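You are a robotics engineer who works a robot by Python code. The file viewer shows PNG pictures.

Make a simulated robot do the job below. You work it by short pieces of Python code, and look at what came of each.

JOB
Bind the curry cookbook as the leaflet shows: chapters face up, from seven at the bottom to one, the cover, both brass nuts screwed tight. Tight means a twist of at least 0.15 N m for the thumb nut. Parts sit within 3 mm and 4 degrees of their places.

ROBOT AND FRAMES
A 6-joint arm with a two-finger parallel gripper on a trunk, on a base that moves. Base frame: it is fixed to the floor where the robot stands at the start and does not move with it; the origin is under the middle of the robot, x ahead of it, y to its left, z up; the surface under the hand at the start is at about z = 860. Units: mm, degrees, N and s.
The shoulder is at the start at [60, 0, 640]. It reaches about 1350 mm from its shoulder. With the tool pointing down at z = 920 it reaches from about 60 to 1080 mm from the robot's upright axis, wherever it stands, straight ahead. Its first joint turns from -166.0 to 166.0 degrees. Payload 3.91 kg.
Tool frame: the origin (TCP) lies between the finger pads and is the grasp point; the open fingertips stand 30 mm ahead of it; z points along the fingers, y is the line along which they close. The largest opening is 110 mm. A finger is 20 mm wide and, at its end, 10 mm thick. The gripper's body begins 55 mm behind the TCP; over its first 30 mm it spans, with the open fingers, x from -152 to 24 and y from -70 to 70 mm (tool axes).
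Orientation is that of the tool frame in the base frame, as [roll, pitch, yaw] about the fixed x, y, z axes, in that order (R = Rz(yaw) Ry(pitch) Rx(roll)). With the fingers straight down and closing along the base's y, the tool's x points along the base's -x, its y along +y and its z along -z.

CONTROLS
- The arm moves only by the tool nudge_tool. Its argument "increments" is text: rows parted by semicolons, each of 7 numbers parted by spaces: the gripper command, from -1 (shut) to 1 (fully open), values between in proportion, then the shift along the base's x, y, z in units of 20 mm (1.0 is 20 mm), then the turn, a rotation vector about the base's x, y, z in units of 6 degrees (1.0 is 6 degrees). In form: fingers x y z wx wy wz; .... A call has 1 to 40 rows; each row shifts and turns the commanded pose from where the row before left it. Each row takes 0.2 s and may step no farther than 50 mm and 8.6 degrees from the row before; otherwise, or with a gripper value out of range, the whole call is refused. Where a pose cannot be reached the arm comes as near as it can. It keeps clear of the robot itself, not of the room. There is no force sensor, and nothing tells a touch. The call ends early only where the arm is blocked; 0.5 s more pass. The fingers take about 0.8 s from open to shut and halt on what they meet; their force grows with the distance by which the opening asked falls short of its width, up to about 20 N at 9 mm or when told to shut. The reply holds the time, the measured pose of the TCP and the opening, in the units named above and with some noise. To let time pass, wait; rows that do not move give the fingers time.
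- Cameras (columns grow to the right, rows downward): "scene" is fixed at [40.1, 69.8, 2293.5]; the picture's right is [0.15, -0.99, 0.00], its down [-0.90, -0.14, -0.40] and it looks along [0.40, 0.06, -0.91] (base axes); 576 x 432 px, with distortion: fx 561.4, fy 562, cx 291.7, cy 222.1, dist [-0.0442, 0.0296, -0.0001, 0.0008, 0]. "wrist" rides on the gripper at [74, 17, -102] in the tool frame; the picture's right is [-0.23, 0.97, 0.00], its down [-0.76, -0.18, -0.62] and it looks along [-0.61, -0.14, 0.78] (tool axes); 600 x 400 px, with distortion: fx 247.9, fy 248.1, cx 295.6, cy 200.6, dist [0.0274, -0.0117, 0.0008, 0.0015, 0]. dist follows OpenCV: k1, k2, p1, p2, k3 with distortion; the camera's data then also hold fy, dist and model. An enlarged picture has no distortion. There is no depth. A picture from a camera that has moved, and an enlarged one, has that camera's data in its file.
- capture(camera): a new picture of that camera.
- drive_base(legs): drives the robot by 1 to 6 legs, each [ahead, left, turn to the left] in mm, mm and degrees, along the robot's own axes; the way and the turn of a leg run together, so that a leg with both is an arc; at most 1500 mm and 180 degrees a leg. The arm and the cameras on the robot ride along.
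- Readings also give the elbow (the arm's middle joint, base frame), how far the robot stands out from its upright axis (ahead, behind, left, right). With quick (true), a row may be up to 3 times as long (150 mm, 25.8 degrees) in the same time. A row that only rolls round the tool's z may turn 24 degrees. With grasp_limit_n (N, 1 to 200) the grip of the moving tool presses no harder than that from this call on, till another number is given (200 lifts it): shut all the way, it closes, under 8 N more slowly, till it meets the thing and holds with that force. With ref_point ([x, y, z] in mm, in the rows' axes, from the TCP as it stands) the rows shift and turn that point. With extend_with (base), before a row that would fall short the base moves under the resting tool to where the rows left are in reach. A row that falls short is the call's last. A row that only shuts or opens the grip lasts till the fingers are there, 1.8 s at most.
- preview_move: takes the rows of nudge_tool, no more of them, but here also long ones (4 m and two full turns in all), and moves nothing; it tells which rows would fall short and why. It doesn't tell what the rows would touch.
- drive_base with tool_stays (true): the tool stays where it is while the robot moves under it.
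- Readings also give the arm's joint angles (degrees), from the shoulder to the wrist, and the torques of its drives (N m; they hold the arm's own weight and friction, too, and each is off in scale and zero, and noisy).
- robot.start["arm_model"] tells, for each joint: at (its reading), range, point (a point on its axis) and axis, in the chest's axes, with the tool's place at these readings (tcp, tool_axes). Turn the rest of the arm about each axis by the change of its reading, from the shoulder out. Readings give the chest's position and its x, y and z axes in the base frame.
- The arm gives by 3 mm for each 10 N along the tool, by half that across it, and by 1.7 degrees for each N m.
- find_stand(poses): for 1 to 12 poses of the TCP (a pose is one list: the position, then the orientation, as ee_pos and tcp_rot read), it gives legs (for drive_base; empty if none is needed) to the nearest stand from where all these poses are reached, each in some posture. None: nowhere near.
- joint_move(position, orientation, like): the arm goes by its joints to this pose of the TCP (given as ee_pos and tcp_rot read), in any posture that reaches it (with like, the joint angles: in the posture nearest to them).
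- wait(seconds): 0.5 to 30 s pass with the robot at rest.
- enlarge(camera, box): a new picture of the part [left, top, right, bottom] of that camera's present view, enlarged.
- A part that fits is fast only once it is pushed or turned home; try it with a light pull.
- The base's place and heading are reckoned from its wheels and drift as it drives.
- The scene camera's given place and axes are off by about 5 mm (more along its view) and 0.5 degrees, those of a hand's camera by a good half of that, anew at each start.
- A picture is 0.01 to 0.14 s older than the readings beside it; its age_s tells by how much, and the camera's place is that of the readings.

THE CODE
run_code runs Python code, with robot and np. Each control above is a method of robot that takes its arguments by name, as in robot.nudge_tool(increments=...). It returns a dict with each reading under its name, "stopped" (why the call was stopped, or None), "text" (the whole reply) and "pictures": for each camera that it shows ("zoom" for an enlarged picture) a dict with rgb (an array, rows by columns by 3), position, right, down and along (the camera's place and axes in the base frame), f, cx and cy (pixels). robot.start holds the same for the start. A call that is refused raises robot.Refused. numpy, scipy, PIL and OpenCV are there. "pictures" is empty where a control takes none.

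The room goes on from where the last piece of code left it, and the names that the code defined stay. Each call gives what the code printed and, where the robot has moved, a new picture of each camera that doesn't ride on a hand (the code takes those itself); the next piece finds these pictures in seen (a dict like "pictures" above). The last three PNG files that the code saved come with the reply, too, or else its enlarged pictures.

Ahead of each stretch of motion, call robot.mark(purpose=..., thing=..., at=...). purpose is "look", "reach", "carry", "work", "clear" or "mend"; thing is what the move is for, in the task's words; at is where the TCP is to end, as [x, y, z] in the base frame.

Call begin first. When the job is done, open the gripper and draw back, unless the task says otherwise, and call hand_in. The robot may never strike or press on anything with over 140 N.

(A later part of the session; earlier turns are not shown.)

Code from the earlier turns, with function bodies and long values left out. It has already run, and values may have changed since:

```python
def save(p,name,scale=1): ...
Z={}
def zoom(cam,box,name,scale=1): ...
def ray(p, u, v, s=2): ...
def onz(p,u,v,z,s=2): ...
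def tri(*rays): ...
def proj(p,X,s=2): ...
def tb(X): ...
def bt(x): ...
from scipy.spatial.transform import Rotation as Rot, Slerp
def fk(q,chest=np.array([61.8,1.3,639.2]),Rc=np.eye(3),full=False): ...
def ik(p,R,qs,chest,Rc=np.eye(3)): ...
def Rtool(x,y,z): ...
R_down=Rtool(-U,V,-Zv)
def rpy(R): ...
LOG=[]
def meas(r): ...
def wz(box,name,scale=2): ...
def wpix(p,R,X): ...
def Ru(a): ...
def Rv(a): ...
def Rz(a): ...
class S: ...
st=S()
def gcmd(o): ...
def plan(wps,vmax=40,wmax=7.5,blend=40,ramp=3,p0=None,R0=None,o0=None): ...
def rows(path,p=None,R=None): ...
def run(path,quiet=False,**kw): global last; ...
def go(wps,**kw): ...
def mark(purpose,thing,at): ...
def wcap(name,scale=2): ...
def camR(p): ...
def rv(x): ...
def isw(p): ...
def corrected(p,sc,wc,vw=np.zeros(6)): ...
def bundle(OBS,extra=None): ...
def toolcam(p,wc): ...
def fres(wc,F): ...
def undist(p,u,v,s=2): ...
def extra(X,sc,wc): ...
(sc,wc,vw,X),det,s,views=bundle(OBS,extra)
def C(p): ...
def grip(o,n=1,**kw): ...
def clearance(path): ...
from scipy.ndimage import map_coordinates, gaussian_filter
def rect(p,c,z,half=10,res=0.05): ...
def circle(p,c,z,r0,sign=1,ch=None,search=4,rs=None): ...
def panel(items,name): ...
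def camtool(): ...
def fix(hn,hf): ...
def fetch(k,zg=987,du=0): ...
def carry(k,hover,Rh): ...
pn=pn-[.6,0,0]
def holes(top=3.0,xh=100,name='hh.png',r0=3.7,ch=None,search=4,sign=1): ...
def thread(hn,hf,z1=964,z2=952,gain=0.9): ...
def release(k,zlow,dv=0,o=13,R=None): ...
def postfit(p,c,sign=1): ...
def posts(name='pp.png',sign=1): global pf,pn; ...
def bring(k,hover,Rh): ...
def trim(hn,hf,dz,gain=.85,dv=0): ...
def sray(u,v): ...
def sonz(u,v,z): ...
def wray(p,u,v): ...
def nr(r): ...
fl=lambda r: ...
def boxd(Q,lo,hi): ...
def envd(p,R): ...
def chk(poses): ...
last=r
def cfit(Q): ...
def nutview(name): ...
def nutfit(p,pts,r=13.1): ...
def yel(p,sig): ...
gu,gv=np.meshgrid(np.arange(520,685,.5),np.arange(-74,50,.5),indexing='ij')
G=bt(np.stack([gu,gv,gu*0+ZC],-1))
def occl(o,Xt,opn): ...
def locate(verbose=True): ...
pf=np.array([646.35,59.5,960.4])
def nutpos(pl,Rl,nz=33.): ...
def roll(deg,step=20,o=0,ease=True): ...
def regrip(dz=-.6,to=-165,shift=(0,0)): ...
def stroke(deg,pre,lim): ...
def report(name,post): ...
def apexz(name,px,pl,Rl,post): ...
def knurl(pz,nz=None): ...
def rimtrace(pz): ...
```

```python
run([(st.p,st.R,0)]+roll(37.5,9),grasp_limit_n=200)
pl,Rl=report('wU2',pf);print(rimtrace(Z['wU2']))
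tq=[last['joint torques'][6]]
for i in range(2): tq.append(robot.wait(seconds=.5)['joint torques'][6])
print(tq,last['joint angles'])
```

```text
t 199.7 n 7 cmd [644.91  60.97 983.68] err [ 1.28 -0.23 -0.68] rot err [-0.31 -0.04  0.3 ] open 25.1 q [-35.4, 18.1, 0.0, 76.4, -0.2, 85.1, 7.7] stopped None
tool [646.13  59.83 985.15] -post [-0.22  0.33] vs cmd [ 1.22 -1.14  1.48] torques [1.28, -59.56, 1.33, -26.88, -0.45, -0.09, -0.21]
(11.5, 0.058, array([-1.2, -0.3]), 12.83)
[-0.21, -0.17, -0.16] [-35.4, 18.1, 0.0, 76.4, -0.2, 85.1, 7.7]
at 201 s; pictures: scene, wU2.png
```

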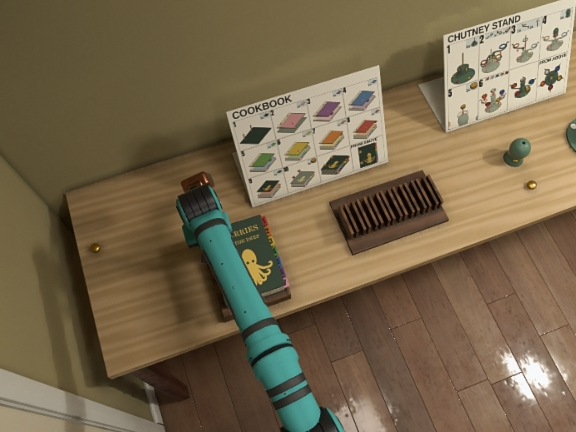

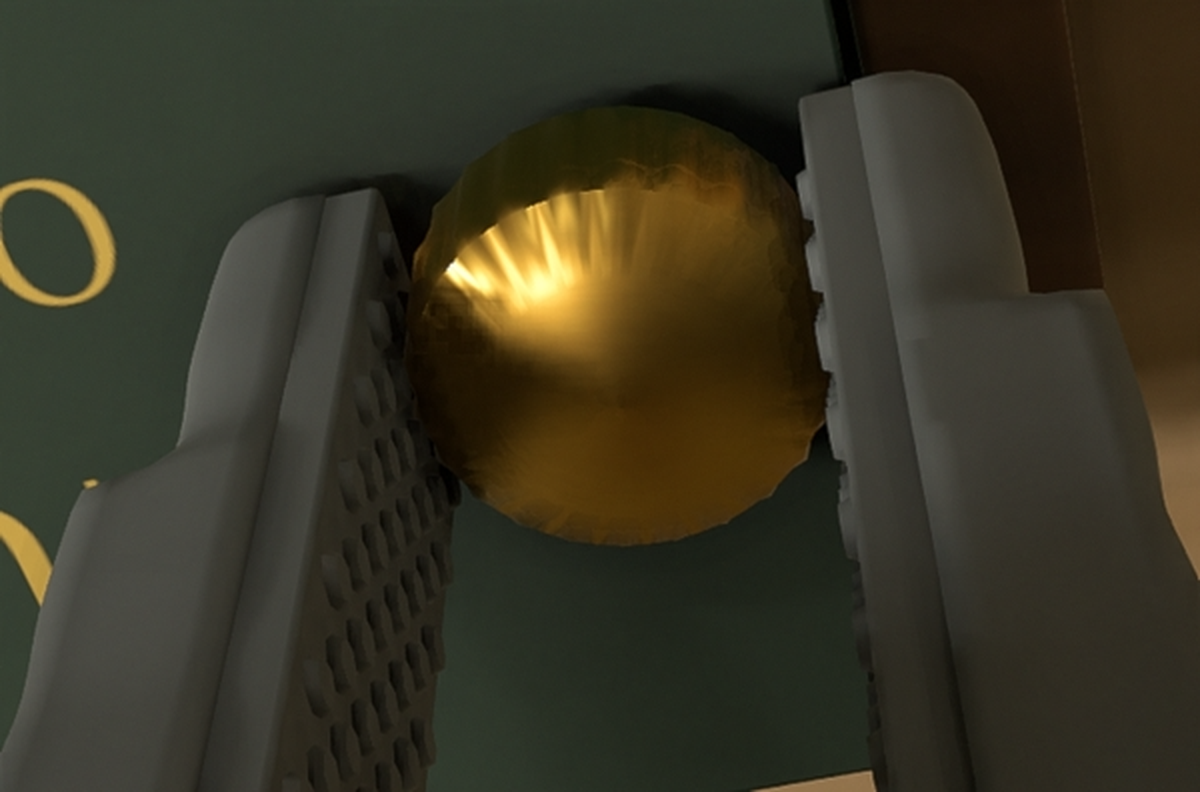

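```python
run([(st.p,st.R@Rz(a),0) for a in (.8,1.6,2.3,2.9,3.3)])
tq=[last['joint torques'][6]]
for i in range(2): tq.append(robot.wait(seconds=.5)['joint torques'][6])
print(tq)
pl,Rl=report('wU3',pf);print(rimtrace(Z['wU3']))
```

```text
t 201.9 n 5 cmd [644.91  60.97 983.68] err [ 1.32 -0.37 -0.58] rot err [-0.2   0.17  0.5 ] open 25.1 q [-35.4, 18.1, 0.0, 76.3, -0.2, 85.4, 10.8] stopped None
[-0.2, -0.14, -0.13]
tool [646.08  59.89 985.3 ] -post [-0.27  0.39] vs cmd [ 1.17 -1.08  1.62] torques [-0.54, -64.15, 1.72, -27.16, -0.27, 0.48, -0.2]
(8.4, 0.072, array([-1.3, -0.3]), 12.77)
at 203 s; pictures: scene, wU3.png
```

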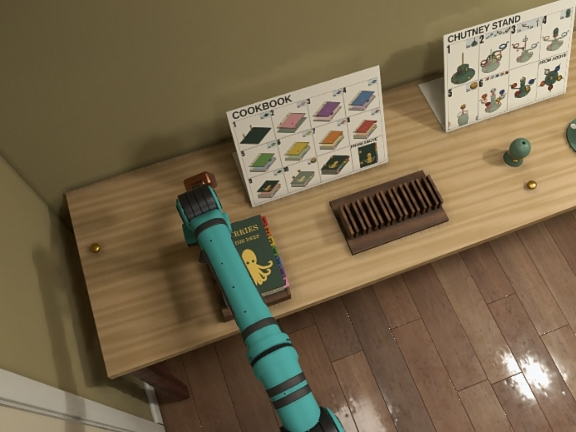

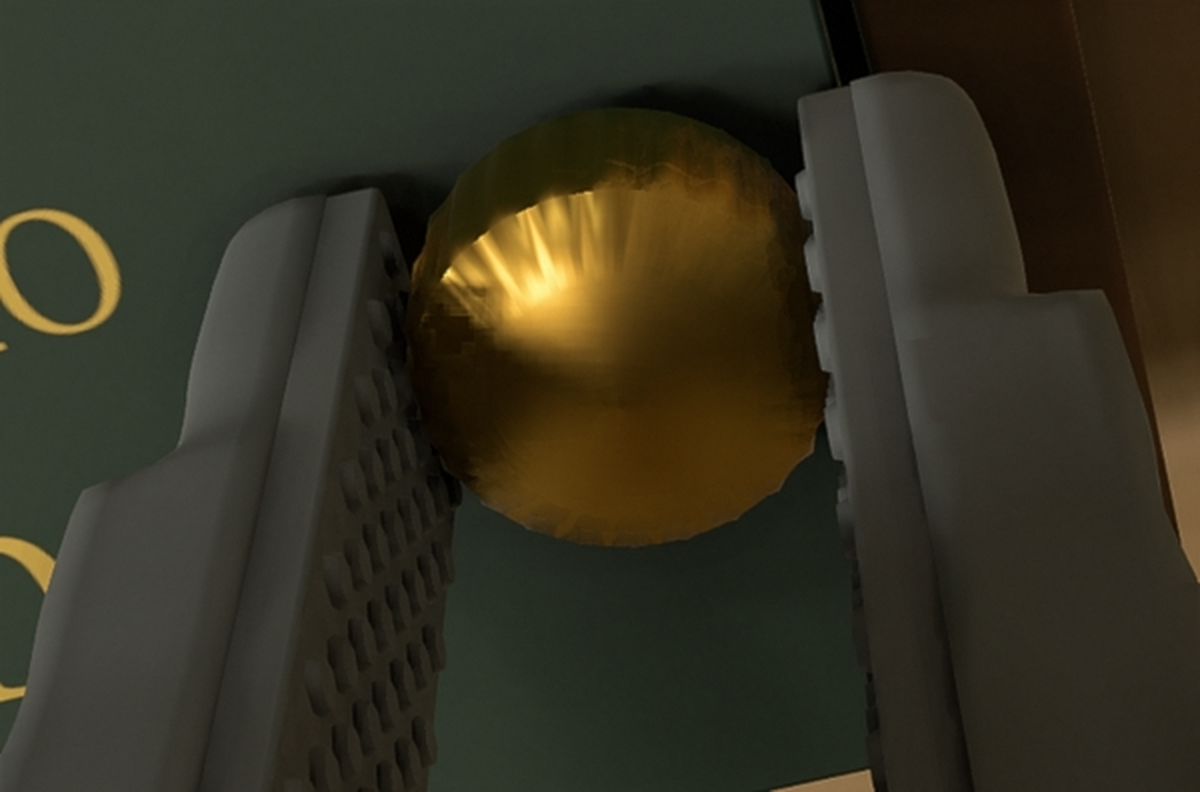

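```python
for l in LOG[2:]:
    r=l[2];Rm=meas(r)[1];e=np.degrees(Rot.from_matrix(l[1].T@Rm).as_rotvec())
    print(r['clock'],'open',r['opening'],'z',np.round(tb(l[1][:,2]),0),'J7',r['joint angles'][6],'tq',r['joint torques'][4:],'roll err',round(e[2],2))
```

```text
12.1 open 26.2 z [1. 0. 0.] J7 47.6 tq [0.89, -0.43, -0.29] roll err 0.0
14.2 open 5.8 z [1. 0. 0.] J7 46.6 tq [0.81, -0.61, -0.28] roll err 0.14
16.3 open 5.9 z [1. 0. 0.] J7 70.4 tq [1.21, -0.27, -0.15] roll err -0.1
20.3 open 5.9 z [1. 0. 0.] J7 93.1 tq [-0.29, -1.18, -0.37] roll err -0.1
21.4 open 5.9 z [1. 0. 0.] J7 93.5 tq [-0.25, -1.06, -0.39] roll err -0.0
22.1 open 5.9 z [1. 0. 0.] J7 94.6 tq [-0.18, -1.15, -0.32] roll err 0.0
23.2 open 5.9 z [1. 0. 0.] J7 94.2 tq [-0.44, -1.13, -0.27] roll err 0.1
24.4 open 5.9 z [1. 0. 0.] J7 93.8 tq [-0.27, -1.14, -0.37] roll err 0.1
26.1 open 14.0 z [1. 0. 0.] J7 94.4 tq [-0.28, -0.78, -0.42] roll err 0.1
31.0 open 6.0 z [1. 0. 0.] J7 53.6 tq [1.12, -0.51, -0.26] roll err -0.02
36.4 open 6.1 z [ 1.  0. -0.] J7 94.0 tq [-0.28, -1.09, -0.42] roll err -0.3
38.0 open 6.1 z [ 1.  0. -0.] J7 94.0 tq [-0.15, -1.11, -0.35] roll err -0.2
39.1 open 6.1 z [ 1.  0. -0.] J7 93.5 tq [-0.21, -1.15, -0.44] roll err -0.3
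40.8 open 12.6 z [ 1.  0. -0.] J7 94.0 tq [-0.28, -0.79, -0.37] roll err -0.3
45.5 open 5.8 z [1. 0. 0.] J7 50.6 tq [0.9, -0.53, -0.18] roll err 0.29
50.9 open 5.8 z [ 1.  0. -0.] J7 94.3 tq [-0.12, -1.06, -0.39] roll err -0.3
52.4 open 5.7 z [ 1.  0. -0.] J7 94.0 tq [-0.41, -1.03, -0.21] roll err -0.2
53.5 open 5.7 z [ 1.  0. -0.] J7 93.8 tq [0.03, -1.11, -0.36] roll err -0.3
55.3 open 12.5 z [ 1.  0. -0.] J7 94.9 tq [-0.3, -0.89, -0.43] roll err 0.2
60.0 open 5.7 z [1. 0. 0.] J7 42.0 tq [0.8, -0.63, -0.27] roll err 0.25
64.6 open 5.7 z [ 1.  0. -0.] J7 93.9 tq [-0.15, -1.1, -0.3] roll err 0.1
66.4 open 5.7 z [ 1.  0. -0.] J7 93.9 tq [-0.23, -1.21, -0.33] roll err 0.0
67.3 open 5.6 z [ 1.  0. -0.] J7 93.3 tq [-0.29, -1.16, -0.33] roll err 0.1
69.1 open 12.7 z [ 1.  0. -0.] J7 93.7 tq [-0.26, -0.86, -0.4] roll err 0.1
74.3 open 5.4 z [1. 0. 0.] J7 55.9 tq [0.88, -0.33, -0.13] roll err 0.26
80.6 open 5.5 z [ 1.  0. -0.] J7 94.3 tq [-0.07, -1.12, -0.31] roll err -0.2
82.1 open 5.4 z [ 1.  0. -0.] J7 93.3 tq [-0.45, -0.94, -0.42] roll err 0.0
82.8 open 5.4 z [ 1.  0. -0.] J7 93.7 tq [-0.18, -1.25, -0.34] roll err -0.1
84.5 open 12.6 z [ 1.  0. -0.] J7 94.3 tq [-0.28, -0.78, -0.33] roll err -0.0
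89.9 open 5.3 z [1. 0. 0.] J7 51.9 tq [1.21, -0.92, -0.17] roll err 0.03
96.1 open 5.4 z [ 1.  0. -0.] J7 94.2 tq [-0.1, -1.1, -0.42] roll err -0.2
96.9 open 5.4 z [ 1. -0. -0.] J7 93.2 tq [-0.26, -1.25, -0.31] roll err 0.0
97.8 open 5.4 z [ 1. -0. -0.] J7 93.3 tq [-0.03, -1.43, -0.3] roll err -0.1
98.9 open 5.4 z [ 1. -0. -0.] J7 93.1 tq [-0.18, -1.24, -0.39] roll err -0.1
100.8 open 12.5 z [ 1. -0. -0.] J7 93.7 tq [-0.08, -0.85, -0.48] roll err -0.1
105.7 open 5.6 z [1. 0. 0.] J7 44.6 tq [0.88, -0.44, -0.42] roll err -0.09
110.2 open 5.6 z [ 1.  0. -0.] J7 90.6 tq [-0.06, -1.12, -0.39] roll err -0.2
110.9 open 5.6 z [ 1.  0. -0.] J7 90.0 tq [-0.19, -1.25, -0.28] roll err -0.2
112.0 open 5.6 z [ 1.  0. -0.] J7 90.6 tq [-0.04, -0.91, -0.5] roll err -0.2
114.1 open 12.4 z [ 1.  0. -0.] J7 91.2 tq [-0.14, -0.86, -0.45] roll err -0.2
118.5 open 4.9 z [1. 0. 0.] J7 49.0 tq [0.83, -0.57, -0.29] roll err 0.25
123.1 open 4.9 z [1. 0. 0.] J7 88.5 tq [-0.34, -1.09, -0.4] roll err -0.4
123.8 open 4.9 z [1. 0. 0.] J7 88.4 tq [-0.12, -1.14, -0.47] roll err -0.4
125.0 open 4.9 z [1. 0. 0.] J7 88.3 tq [-0.19, -1.16, -0.3] roll err -0.4
126.9 open 11.9 z [1. 0. 0.] J7 89.1 tq [-0.23, -0.79, -0.4] roll err -0.4
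128.9 open 43.5 z [ 1. -0.  0.] J7 71.7 tq [-0.34, -0.73, -0.35] roll err -0.1
136.7 open 38.4 z [ 0.  0. -1.] J7 -80.0 tq [0.08, 0.23, -0.27] roll err -0.1
138.8 open 54.3 z [ 0.  0. -1.] J7 -83.8 tq [-0.03, 0.25, -0.23] roll err -0.1
140.2 open 54.3 z [ 0.  0. -1.] J7 -83.7 tq [0.03, 0.15, -0.25] roll err -0.1
141.5 open 25.1 z [ 0.  0. -1.] J7 -83.8 tq [0.16, 0.16, -0.26] roll err -0.0
144.9 open 25.0 z [ 0.  0. -1.] J7 -163.7 tq [0.02, 0.29, -0.24] roll err 0.1
146.4 open 25.0 z [ 0.  0. -1.] J7 -163.6 tq [0.05, 0.3, -0.35] roll err -0.0
147.7 open 25.1 z [ 0.  0. -1.] J7 -163.5 tq [0.29, 0.63, -0.14] roll err -0.0
148.2 open 25.0 z [ 0.  0. -1.] J7 -163.5 tq [0.27, 0.98, -0.22] roll err -0.0
150.1 open 25.0 z [ 0.  0. -1.] J7 -43.7 tq [0.58, -0.04, -0.28] roll err -0.3
152.7 open 25.0 z [ 0.  0. -1.] J7 159.1 tq [-0.02, 1.08, -0.26] roll err 0.1
161.9 open 25.5 z [ 0.  0. -1.] J7 164.7 tq [-0.23, 0.16, -0.31] roll err -0.1
170.6 open 25.4 z [ 0.  0. -1.] J7 165.1 tq [-0.3, 0.53, -0.27] roll err -0.0
179.0 open 25.3 z [ 0.  0. -1.] J7 165.2 tq [0.66, 0.61, -0.24] roll err 0.2
185.2 open 25.6 z [ 0.  0. -1.] J7 -82.7 tq [-0.79, 0.49, -0.21] roll err 0.2
186.8 open 24.7 z [ 0.  0. -1.] J7 -0.4 tq [0.26, 0.61, -0.19] roll err -0.2
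188.2 open 25.6 z [ 0.  0. -1.] J7 82.1 tq [-1.0, 0.69, -0.16] roll err -0.1
190.1 open 25.3 z [ 0.  0. -1.] J7 164.3 tq [-0.18, 0.46, -0.21] roll err -0.5
196.1 open 25.8 z [ 0.  0. -1.] J7 -97.2 tq [0.13, 0.31, -0.15] roll err -0.3
197.6 open 25.4 z [ 0.  0. -1.] J7 -29.9 tq [0.13, 0.24, -0.09] roll err -0.4
199.7 open 25.1 z [ 0.  0. -1.] J7 7.7 tq [-0.45, -0.09, -0.21] roll err -0.3
201.9 open 25.1 z [ 0.  0. -1.] J7 10.8 tq [-0.27, 0.48, -0.2] roll err -0.5
at 203 s; pictures: none, as the robot has not moved
```

```python
z0=tb(pl)[2];tq0=last['joint torques']
run([(st.p+[0,0,dz],st.R,0) for dz in (-2,-4,-6)])
pl,Rl=report('wU4',pf);print(rimtrace(Z['wU4']),'tool sank',z0-tb(pl)[2],'of 6;',tq0)
```

```text
t 203.7 n 3 cmd [644.91  60.97 977.68] err [ 1.23 -0.32  5.32] rot err [-0.11  0.06  0.4 ] open 25.0 q [-35.4, 18.2, 0.0, 76.3, -0.2, 85.2, 10.9] stopped None
tool [646.04  59.86 985.25] -post [-0.31  0.36] vs cmd [ 1.13 -1.11  7.57] torques [1.57, -48.31, 1.45, -17.0, -0.28, 0.49, -0.19]
(8.3, 0.072, array([-1.3, -0.3]), 12.81) tool sank 0.047705308910735766 of 6; [-0.54, -64.15, 1.72, -27.16, -0.27, 0.48, -0.2]
at 204 s; pictures: scene, wU4.png
```

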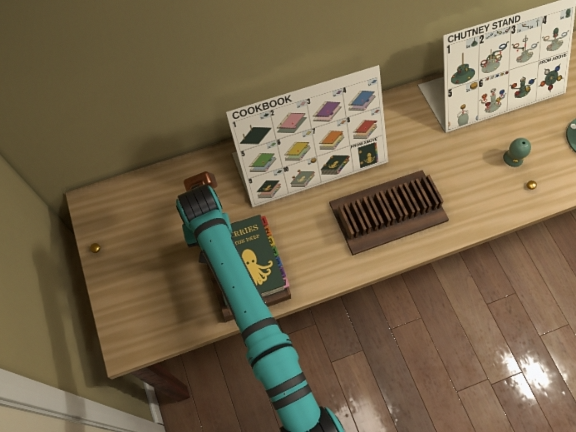

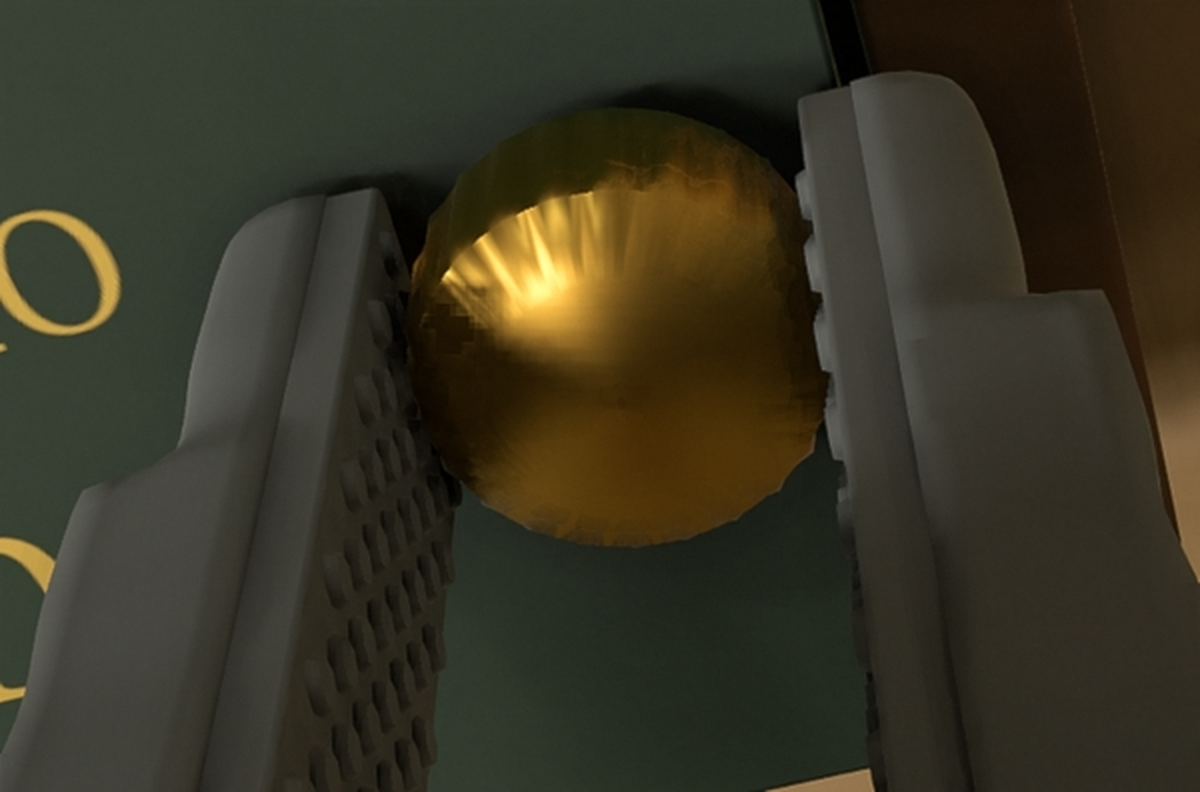

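```python
pu=st.p+[0,0,5.5];R0_=st.R
pre=[(st.p+[0,0,3],R0_,0),(pu,R0_,0),(pu,R0_,33),(pu,R0_,0),(pu,R0_,0)]
run(pre+[(pu,R0_@Rz(a),0) for a in (10,30,46,52.5)],grasp_limit_n=200)
pl,Rl=report('wU5',pf);print(rimtrace(Z['wU5']))
```

```text
t 206.2 n 9 cmd [644.91  60.97 983.18] err [-0.32 -1.05  0.92] rot err [-0.17  0.04  0.6 ] open 24.9 q [-35.4, 18.1, 0.0, 76.3, -0.3, 85.3, 63.3] stopped None
tool [646.32  60.79 985.7 ] -post [-0.03  1.29] vs cmd [ 1.41 -0.18  2.53] torques [-1.35, -59.34, 1.72, -27.81, 0.08, -0.23, -0.02]
(2.9, 0.029, array([-1.9, -0.4]), 12.58)
at 206 s; pictures: scene, wU5.png
```

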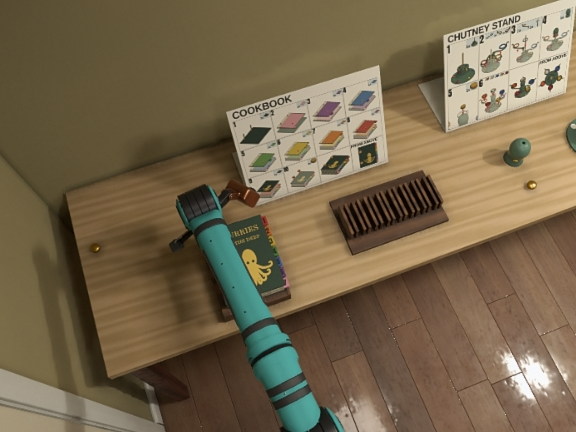

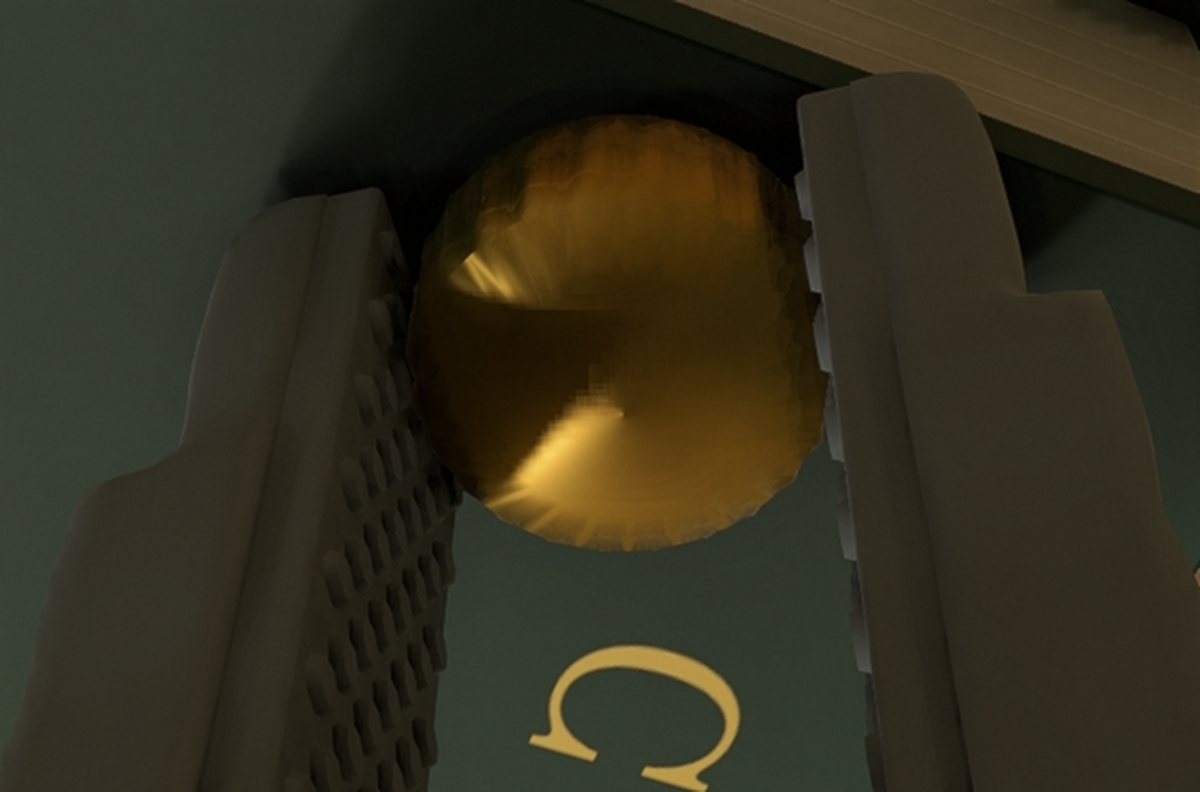

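```python
print([robot.wait(seconds=.5)['joint torques'][6] for i in range(2)])
p=tb(st.p)
mark('clear','first brass nut',p+[0,0,30])
run([(st.p,st.R,54),(st.p+[0,0,6],st.R,54),(st.p+[0,0,18],st.R,54),(st.p+[0,0,30],st.R,54)])
wz([245,110,345,195],'wV')
n2=tb(onz(C(Z['n2']),241,256,877,1));print(n2,circle(Z['n2'],n2,874.5,13,sign=1,ch=(0,0,1),search=3))
mark('reach','second brass nut',(n2[0],n2[1],893))
path=plan([((740,260,1010),Rz(-15)@R_down,54,None,60),((n2[0]-1,n2[1]+1,975),R_down,54,None,25),((n2[0]-1,n2[1]+1,921),R_down,54,20)],wmax=8)
c_=chk(path);print(len(path),c_,robot.preview_move(increments='; '.join(rows(path)))['text'])
assert min(c_.values())>15
run(path)
wz([245,110,345,195],'wN2h');print(tb(camtool()[0]))
```

```text
[-0.1, -0.05]
t 208.6 n 4 cmd [ 644.91   60.97 1013.18] err [-3.24 -0.33 -0.68] rot err [-0.31  0.07 -0.1 ] open 54.2 q [-35.4, 18.0, 0.0, 73.4, -0.3, 88.4, 63.9] stopped None
[788.27 368.2  877.  ] (array([790.42, 369.43,  12.86]), np.float64(2.788515497636063))
14 {'book': np.float64(21.3), 'table': np.float64(29.5), 'leaf': np.float64(100.6), 'wall': np.float64(65.8)} every row is in reach
t 211.8 n 14 cmd [787.27 369.2  921.  ] err [-0.76  0.03 -0.6 ] rot err [-0.1 -0.1  0.1] open 54.2 q [-52.2, 45.5, 0.0, 37.7, -0.1, 96.5, 23.3] stopped None
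[787.24 367.53 923.03]
at 212 s; pictures: scene, wV.png, wN2h.png
```

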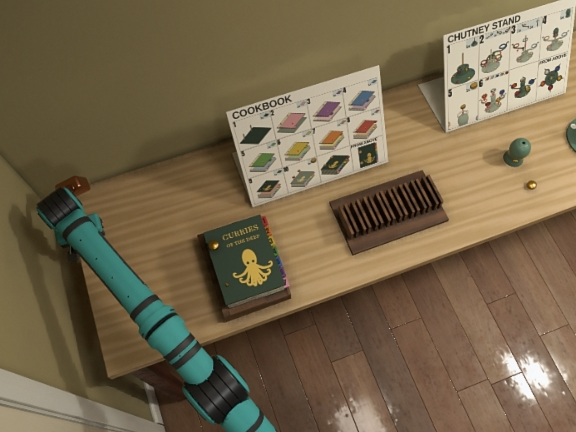

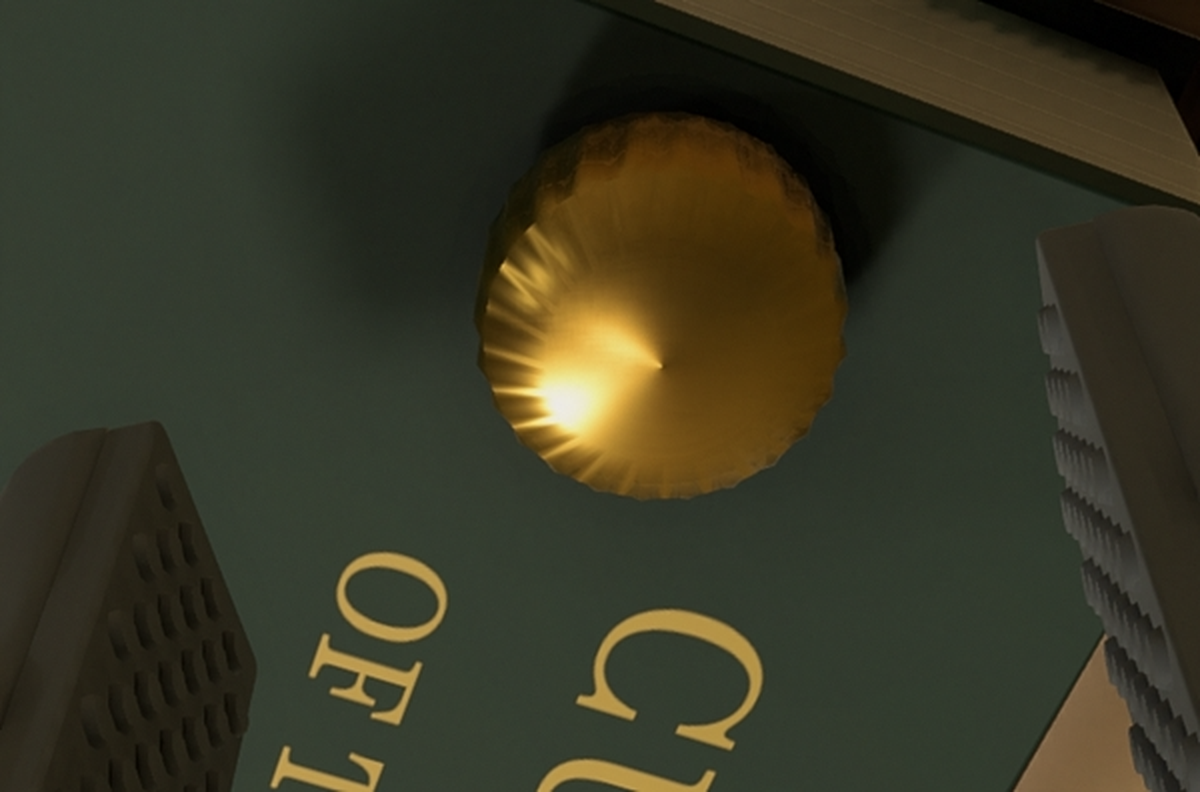

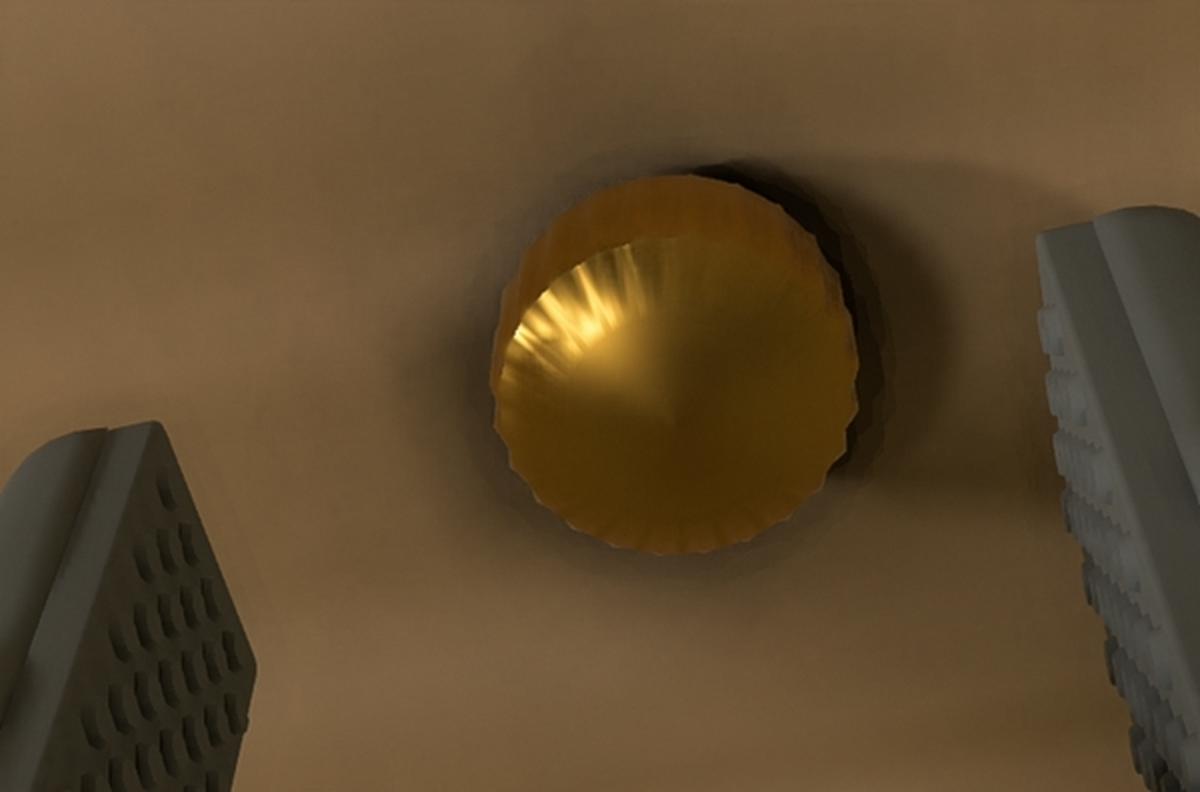

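```python
nf,sd=nutfit(Z['wN2h'],[(490,382),(494,426),(510,466),(536,500),(571,528),(613,546),(658,554),(704,552),(749,540),(790,519),(823,489),(846,451),(858,408)],13.08)
pt,Rt=camtool();print(nf,sd,tb(pt+Rt@nf))
zoom('scene',[185,210,305,325],'sO',2)
px=proj(C(Z['sO']),G,1);REF=map_coordinates(yel(Z['sO'],0.01),[px[...,1],px[...,0]],order=3)
REF[(gu>625)&(gv>38)]=np.median(REF)
REF=(REF-np.median(REF))/(np.percentile(REF,97)-np.median(REF))
p=robot.enlarge(camera='scene',box=[180,232,276,304])['pictures']['zoom'];Z['pp']=p
panel([(p,pn,960.4,[(pn[0]-.4,pn[1],2.9,(255,0,0))]),(p,pf,965,[(pf[0],pf[1],2.9,(255,0,0))])],'pp.png')
```

```text
[-4.98  2.67 47.95] 0.049780263385260176 [792.22 370.07 875.07]
at 212 s; pictures: sO.png, pp.png
```

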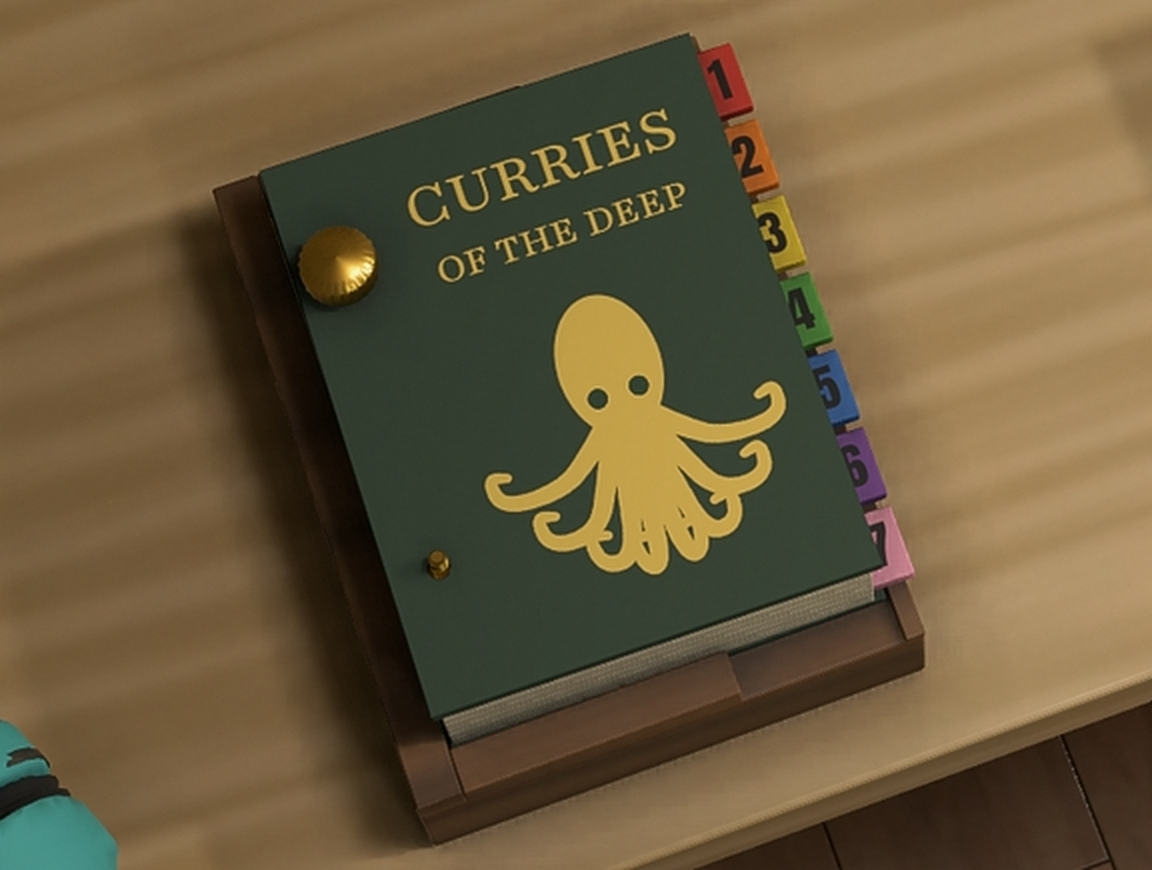

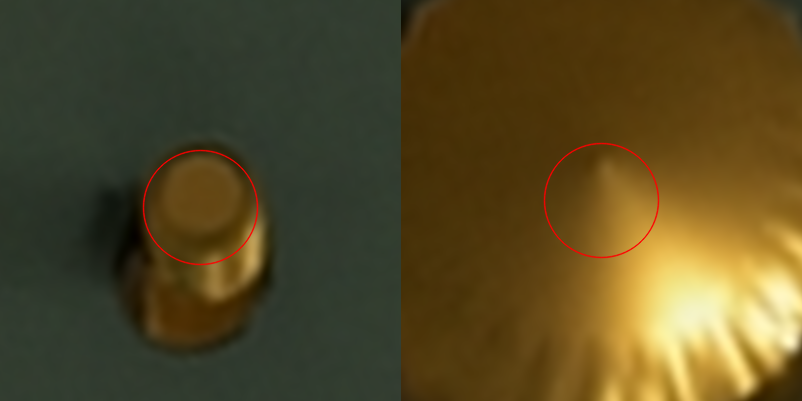

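```python
pn=np.array([536.9,59.05,960.4])
go([(tb(st.p+st.R@[nf[0],nf[1],12]),st.R,54,None,5),(tb(st.p+st.R@[nf[0],nf[1],27.5]),st.R,54)],vmax=9,ramp=1.5)
pz=wz([245,130,345,215],'wN2g');print(tb(camtool()[0]),rimtrace(pz))
```

```text
t 213.3 n 5 cmd [792.25 371.87 893.5 ] err [ 0.88 -1.88  0.9 ] rot err [-0.1 -0.2  0.1] open 54.2 q [-52.2, 45.8, 0.0, 40.1, -0.1, 93.7, 23.2] stopped None
[791.94 370.13 894.83] (1.1, 0.081, array([1. , 0.5]), 12.91)
at 213 s; pictures: scene, wN2g.png
```

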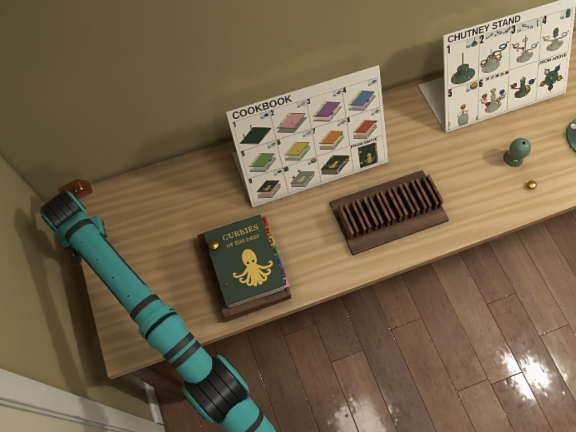

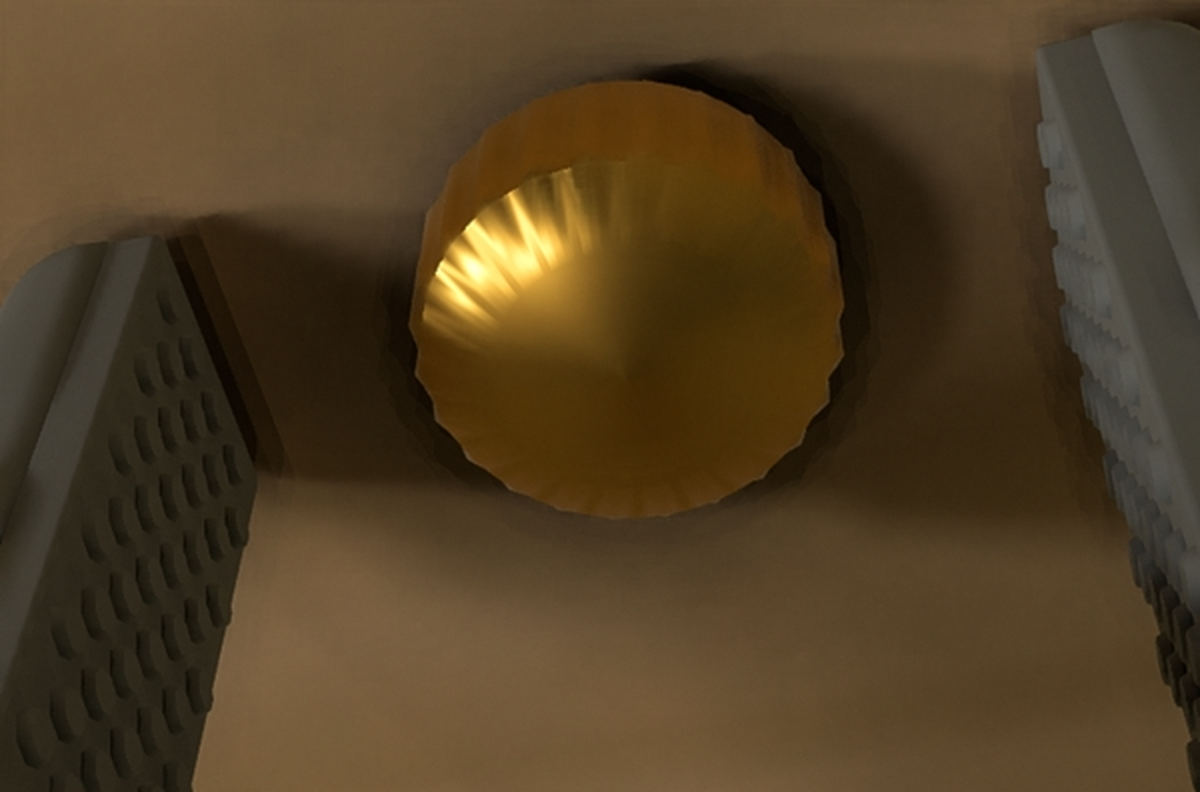

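```python
nf,sd=nutfit(Z['wN2g'],[(409,324),(415,373),(435,420),(467,459),(509,489),(558,510),(612,519),(666,516),(719,502),(765,477),(803,442),(830,400),(843,353)],13.08);print(nf,sd)
assert np.linalg.norm(nf[:2])<3
pg=st.p+st.R@[nf[0],nf[1],0]
run([(pg,st.R,40),(pg,st.R,30),(pg,st.R,0)],grasp_limit_n=200)
pz=wz([245,130,345,215],'wN2k');print(rimtrace(pz))
assert 22<last['opening']<28
mark('carry','second brass nut',(pn[0],pn[1],990))
p=tb(st.p)
path=plan([(p+[0,0,10],st.R,0,10),(p+[-25,-45,105],Rz(22)@R_down,0,None,40),((610,170,1030),Rz(100)@R_down,0,None,60),((pn[0]-1.3,pn[1]+1.3,1025),Rz(171)@R_down,0)],wmax=8.2)
path.append(path[-1])
c_=chk(path[3:]);print(len(path),c_,robot.preview_move(increments='; '.join(rows(path)))['text'])
assert min(c_.values())>15
run(path)
wz([245,100,345,215],'wFz');pl,Rl=locate();print('nut-post',nutpos(pl,Rl)-pn)
```

```text
[ 1.03  0.53 20.93] 0.019058583824639253
t 214.8 n 3 cmd [791.23 372.4  893.5 ] err [-0.53 -2.65  1.2 ] rot err [-0.1 -0.   0.1] open 24.9 q [-52.3, 45.8, 0.0, 40.1, -0.1, 93.9, 23.3] stopped None
(3.9, 0.027, array([ 0.2, -0. ]), 12.75)
26 {'book': np.float64(34.0), 'table': np.float64(72.6), 'leaf': np.float64(242.2), 'wall': np.float64(81.8)} every row is in reach
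t 220.5 n 26 cmd [ 535.6    60.35 1025.  ] err [0.08 0.02 1.5 ] rot err [0.02 0.1  0.2 ] open 24.9 q [-36.4, 7.3, 0.0, 86.4, 0.0, 86.3, -163.7] stopped None
located [ 536.37   59.03 1027.16] vs cmd [ 0.77 -1.32  2.16] tilt [-0.02  0.15  0.05] n 4189 rms 0.026
nut-post [-0.61 -0.04 33.76]
at 221 s; pictures: scene, wN2k.png, wFz.png
```

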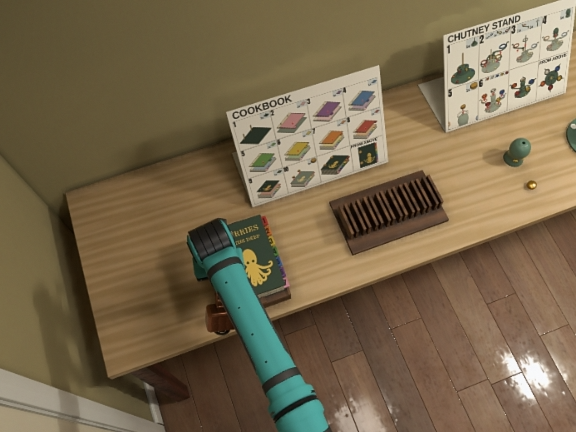

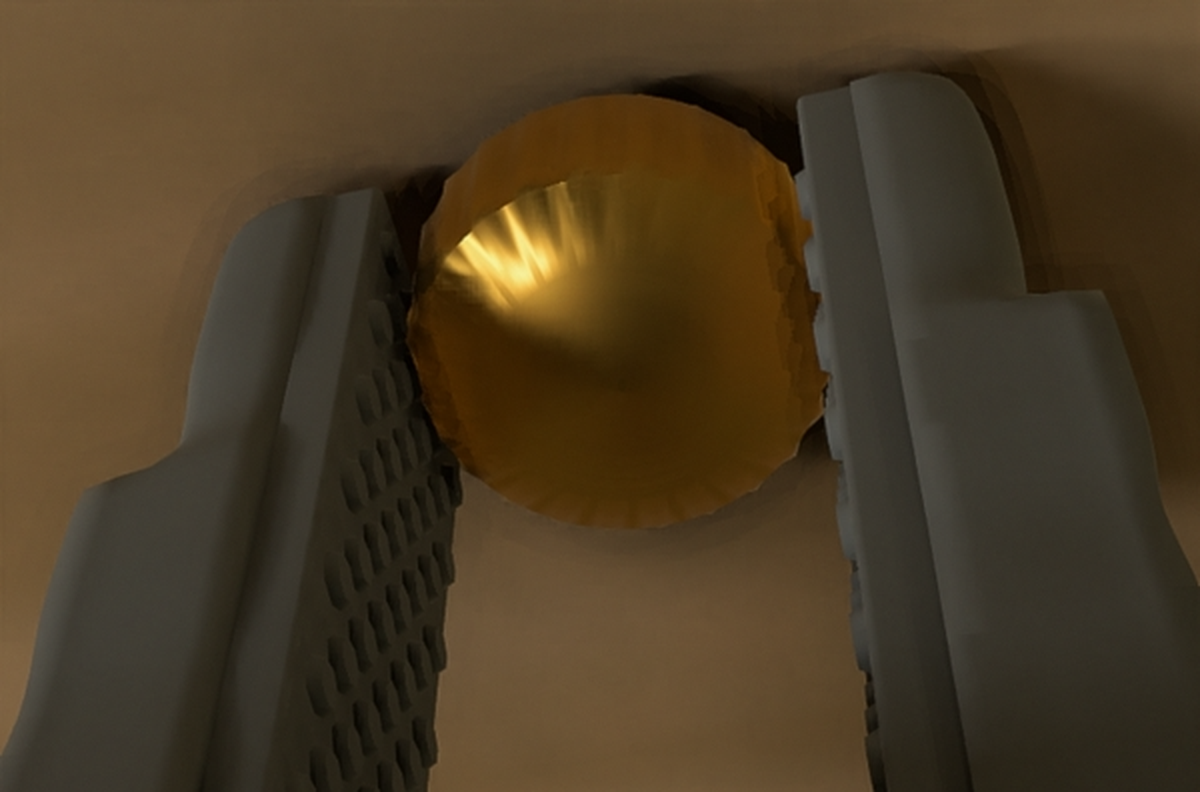

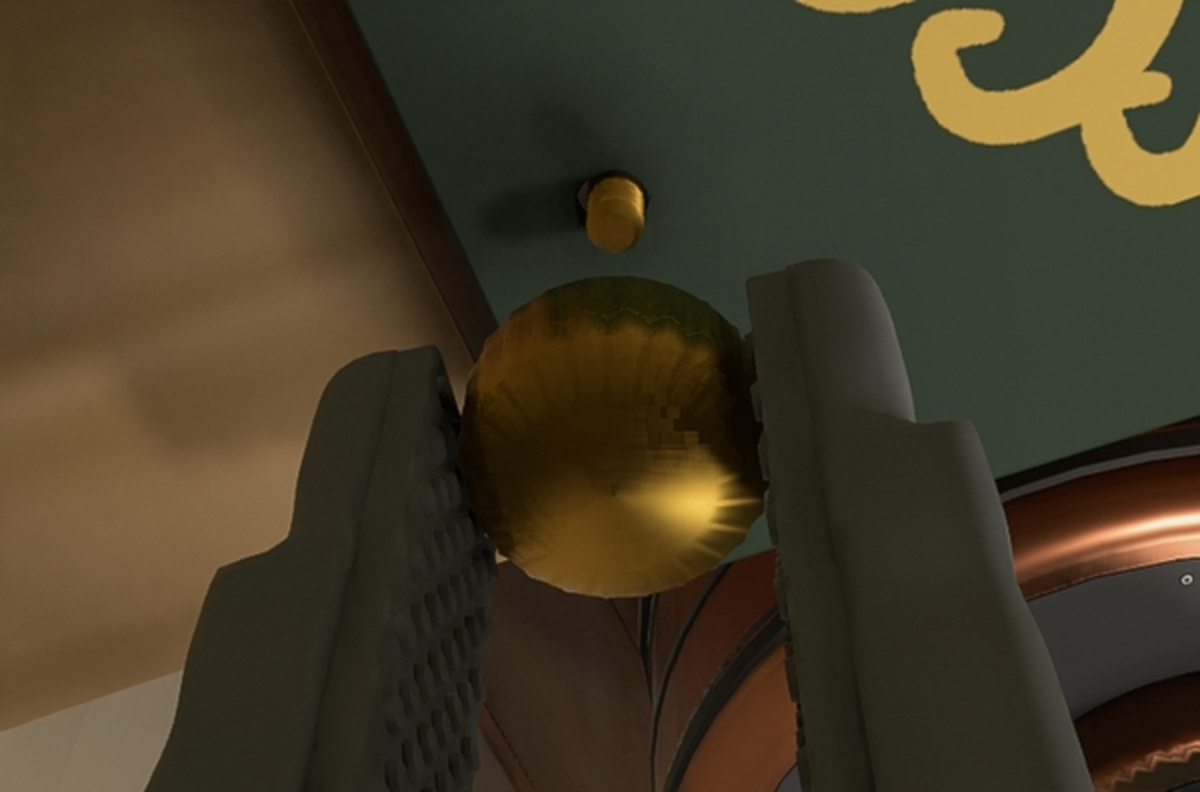

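```python
c=toolcam(Z['wFz'],wc);o,d=ray(c,615,232);o=pl+Rl@o;d=Rl@d;ph=tb(o+d*(960.4-o[2])/d[2]);print('post by hand camera',ph,'by scene',pn)
assert np.linalg.norm(ph-pn)<1
pn=(pn+ph)/2
e=pn-nutpos(pl,Rl,34);print(e)
go([(tb(st.p)+[e[0],e[1],e[2]+2.5],st.R,0)],vmax=10,ramp=1.5)
pl,Rl=locate();print('nut-post',nutpos(pl,Rl,34)-pn,last['joint torques'])
```

```text
post by hand camera [536.76  59.   960.4 ] by scene [536.9   59.05 960.4 ]
[  0.54   0.01 -32.76]
t 221.9 n 5 cmd [536.14  60.36 994.74] err [ 0.08  0.17 -1.64] rot err [0.02 0.1  0.2 ] open 24.9 q [-36.3, 7.4, 0.0, 89.4, 0.0, 83.1, -163.7] stopped None
located [537.88  59.   996.07] vs cmd [ 1.74 -1.36  1.33] tilt [-0.01  0.14  0.03] n 4026 rms 0.03
nut-post [ 0.97 -0.03  1.67] [0.35, -45.27, 1.56, -26.02, -0.06, 0.27, -0.25]
at 222 s; pictures: scene, 380_zoom.png, 381_zoom.png
```

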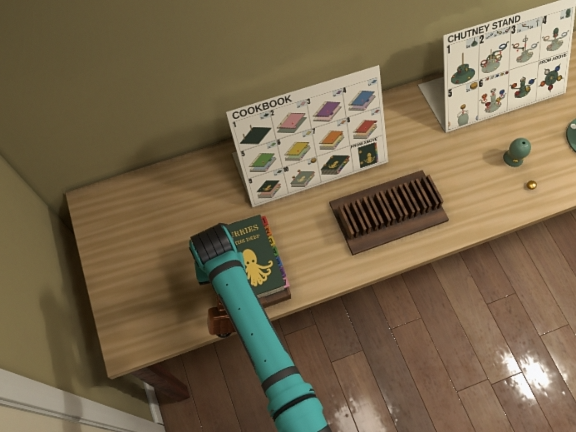

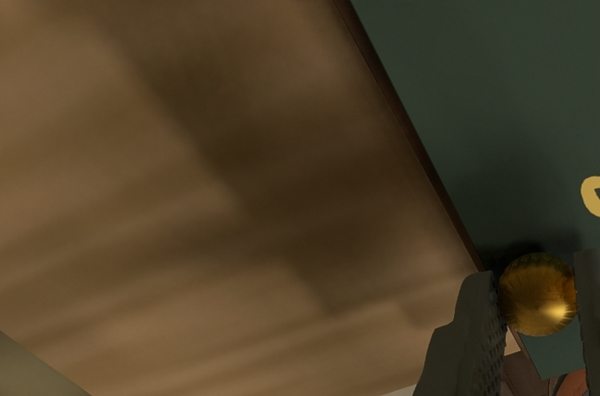

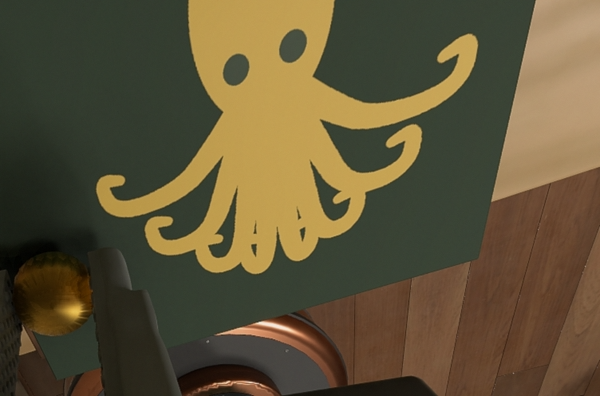

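```python
p=tb(st.p)+[-.8,0,0]
run([(bt(p+[0,0,dz]),st.R,0) for dz in (-.5,-2,-4,-6,-7.5)])
pl,Rl=locate();print('nut-post',nutpos(pl,Rl,34)-pn,last['joint torques'])
pz=wz([245,130,345,215],'wG2');print(rimtrace(pz))
```

```text
t 223.0 n 5 cmd [535.34  60.36 987.24] err [-0.49 -1.24  3.76] rot err [ 0.  -0.   0.2] open 24.9 q [-36.3, 7.3, 0.0, 90.0, 0.0, 82.5, -163.8] stopped None
located [537.58  58.66 991.48] vs cmd [ 2.24 -1.7   4.24] tilt [-0.06  0.02 -0.07] n 3999 rms 0.033
nut-post [ 0.74 -0.4  -2.92] [-0.5, -43.63, 1.3, -22.32, -0.11, 0.84, -0.16]
(1.2, 0.041, array([-0.1, -0.2]), 12.52)
at 223 s; pictures: scene, wG2.png
```

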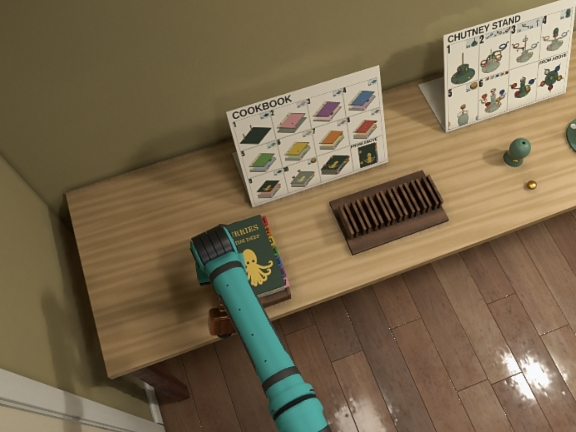

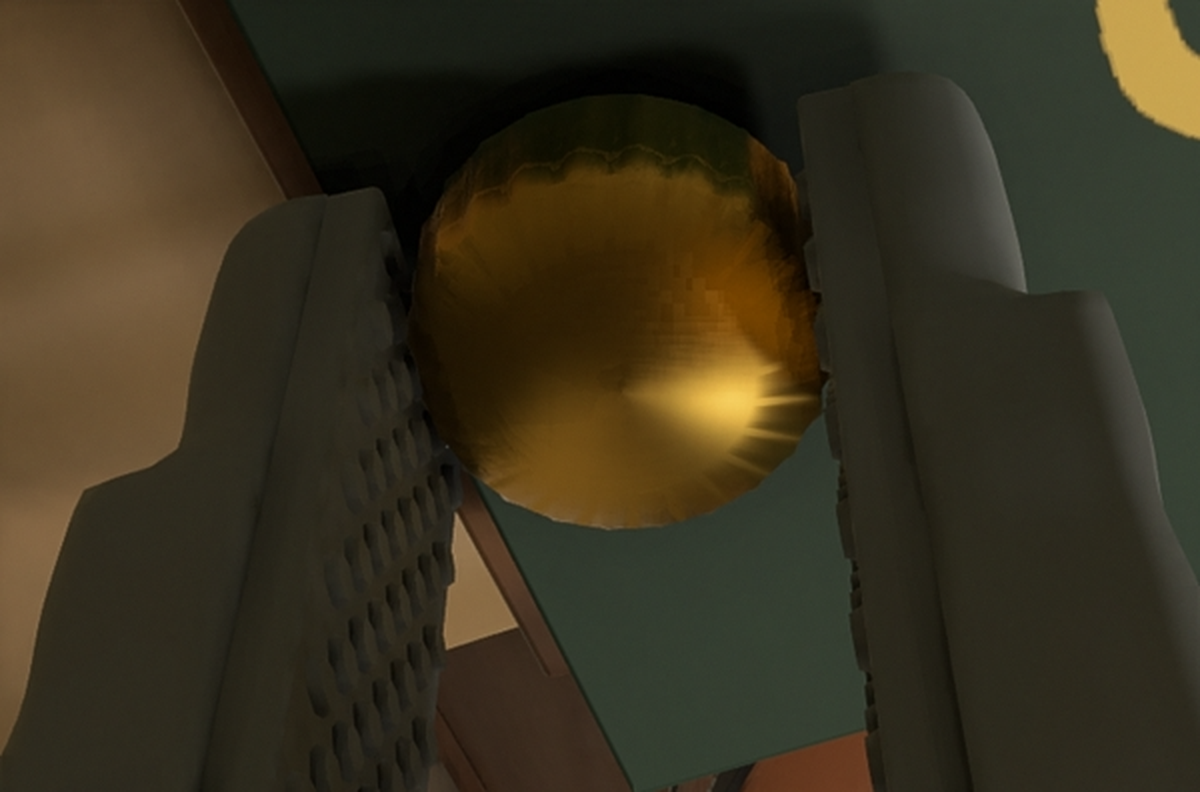

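```python
mark('work','second brass nut',(pn[0],pn[1],986))
run(roll(328,22))
pl,Rl=report('wG3',pn);print(rimtrace(Z['wG3']))
```

```text
t 226.7 n 16 cmd [535.34  60.36 987.24] err [0.85 0.53 2.16] rot err [-0.24 -0.21 -0.3 ] open 24.9 q [-36.4, 7.3, 0.0, 90.2, -0.3, 82.2, 164.7] stopped None
tool [537.64  59.12 990.48] -post [0.81 0.1 ] vs cmd [ 2.3  -1.24  3.24] torques [-0.9, -44.31, 1.74, -23.59, 0.05, 1.08, -0.25]
(0.8, 0.032, array([-0.2, -0.1]), 12.47)
at 227 s; pictures: scene, wG3.png
```

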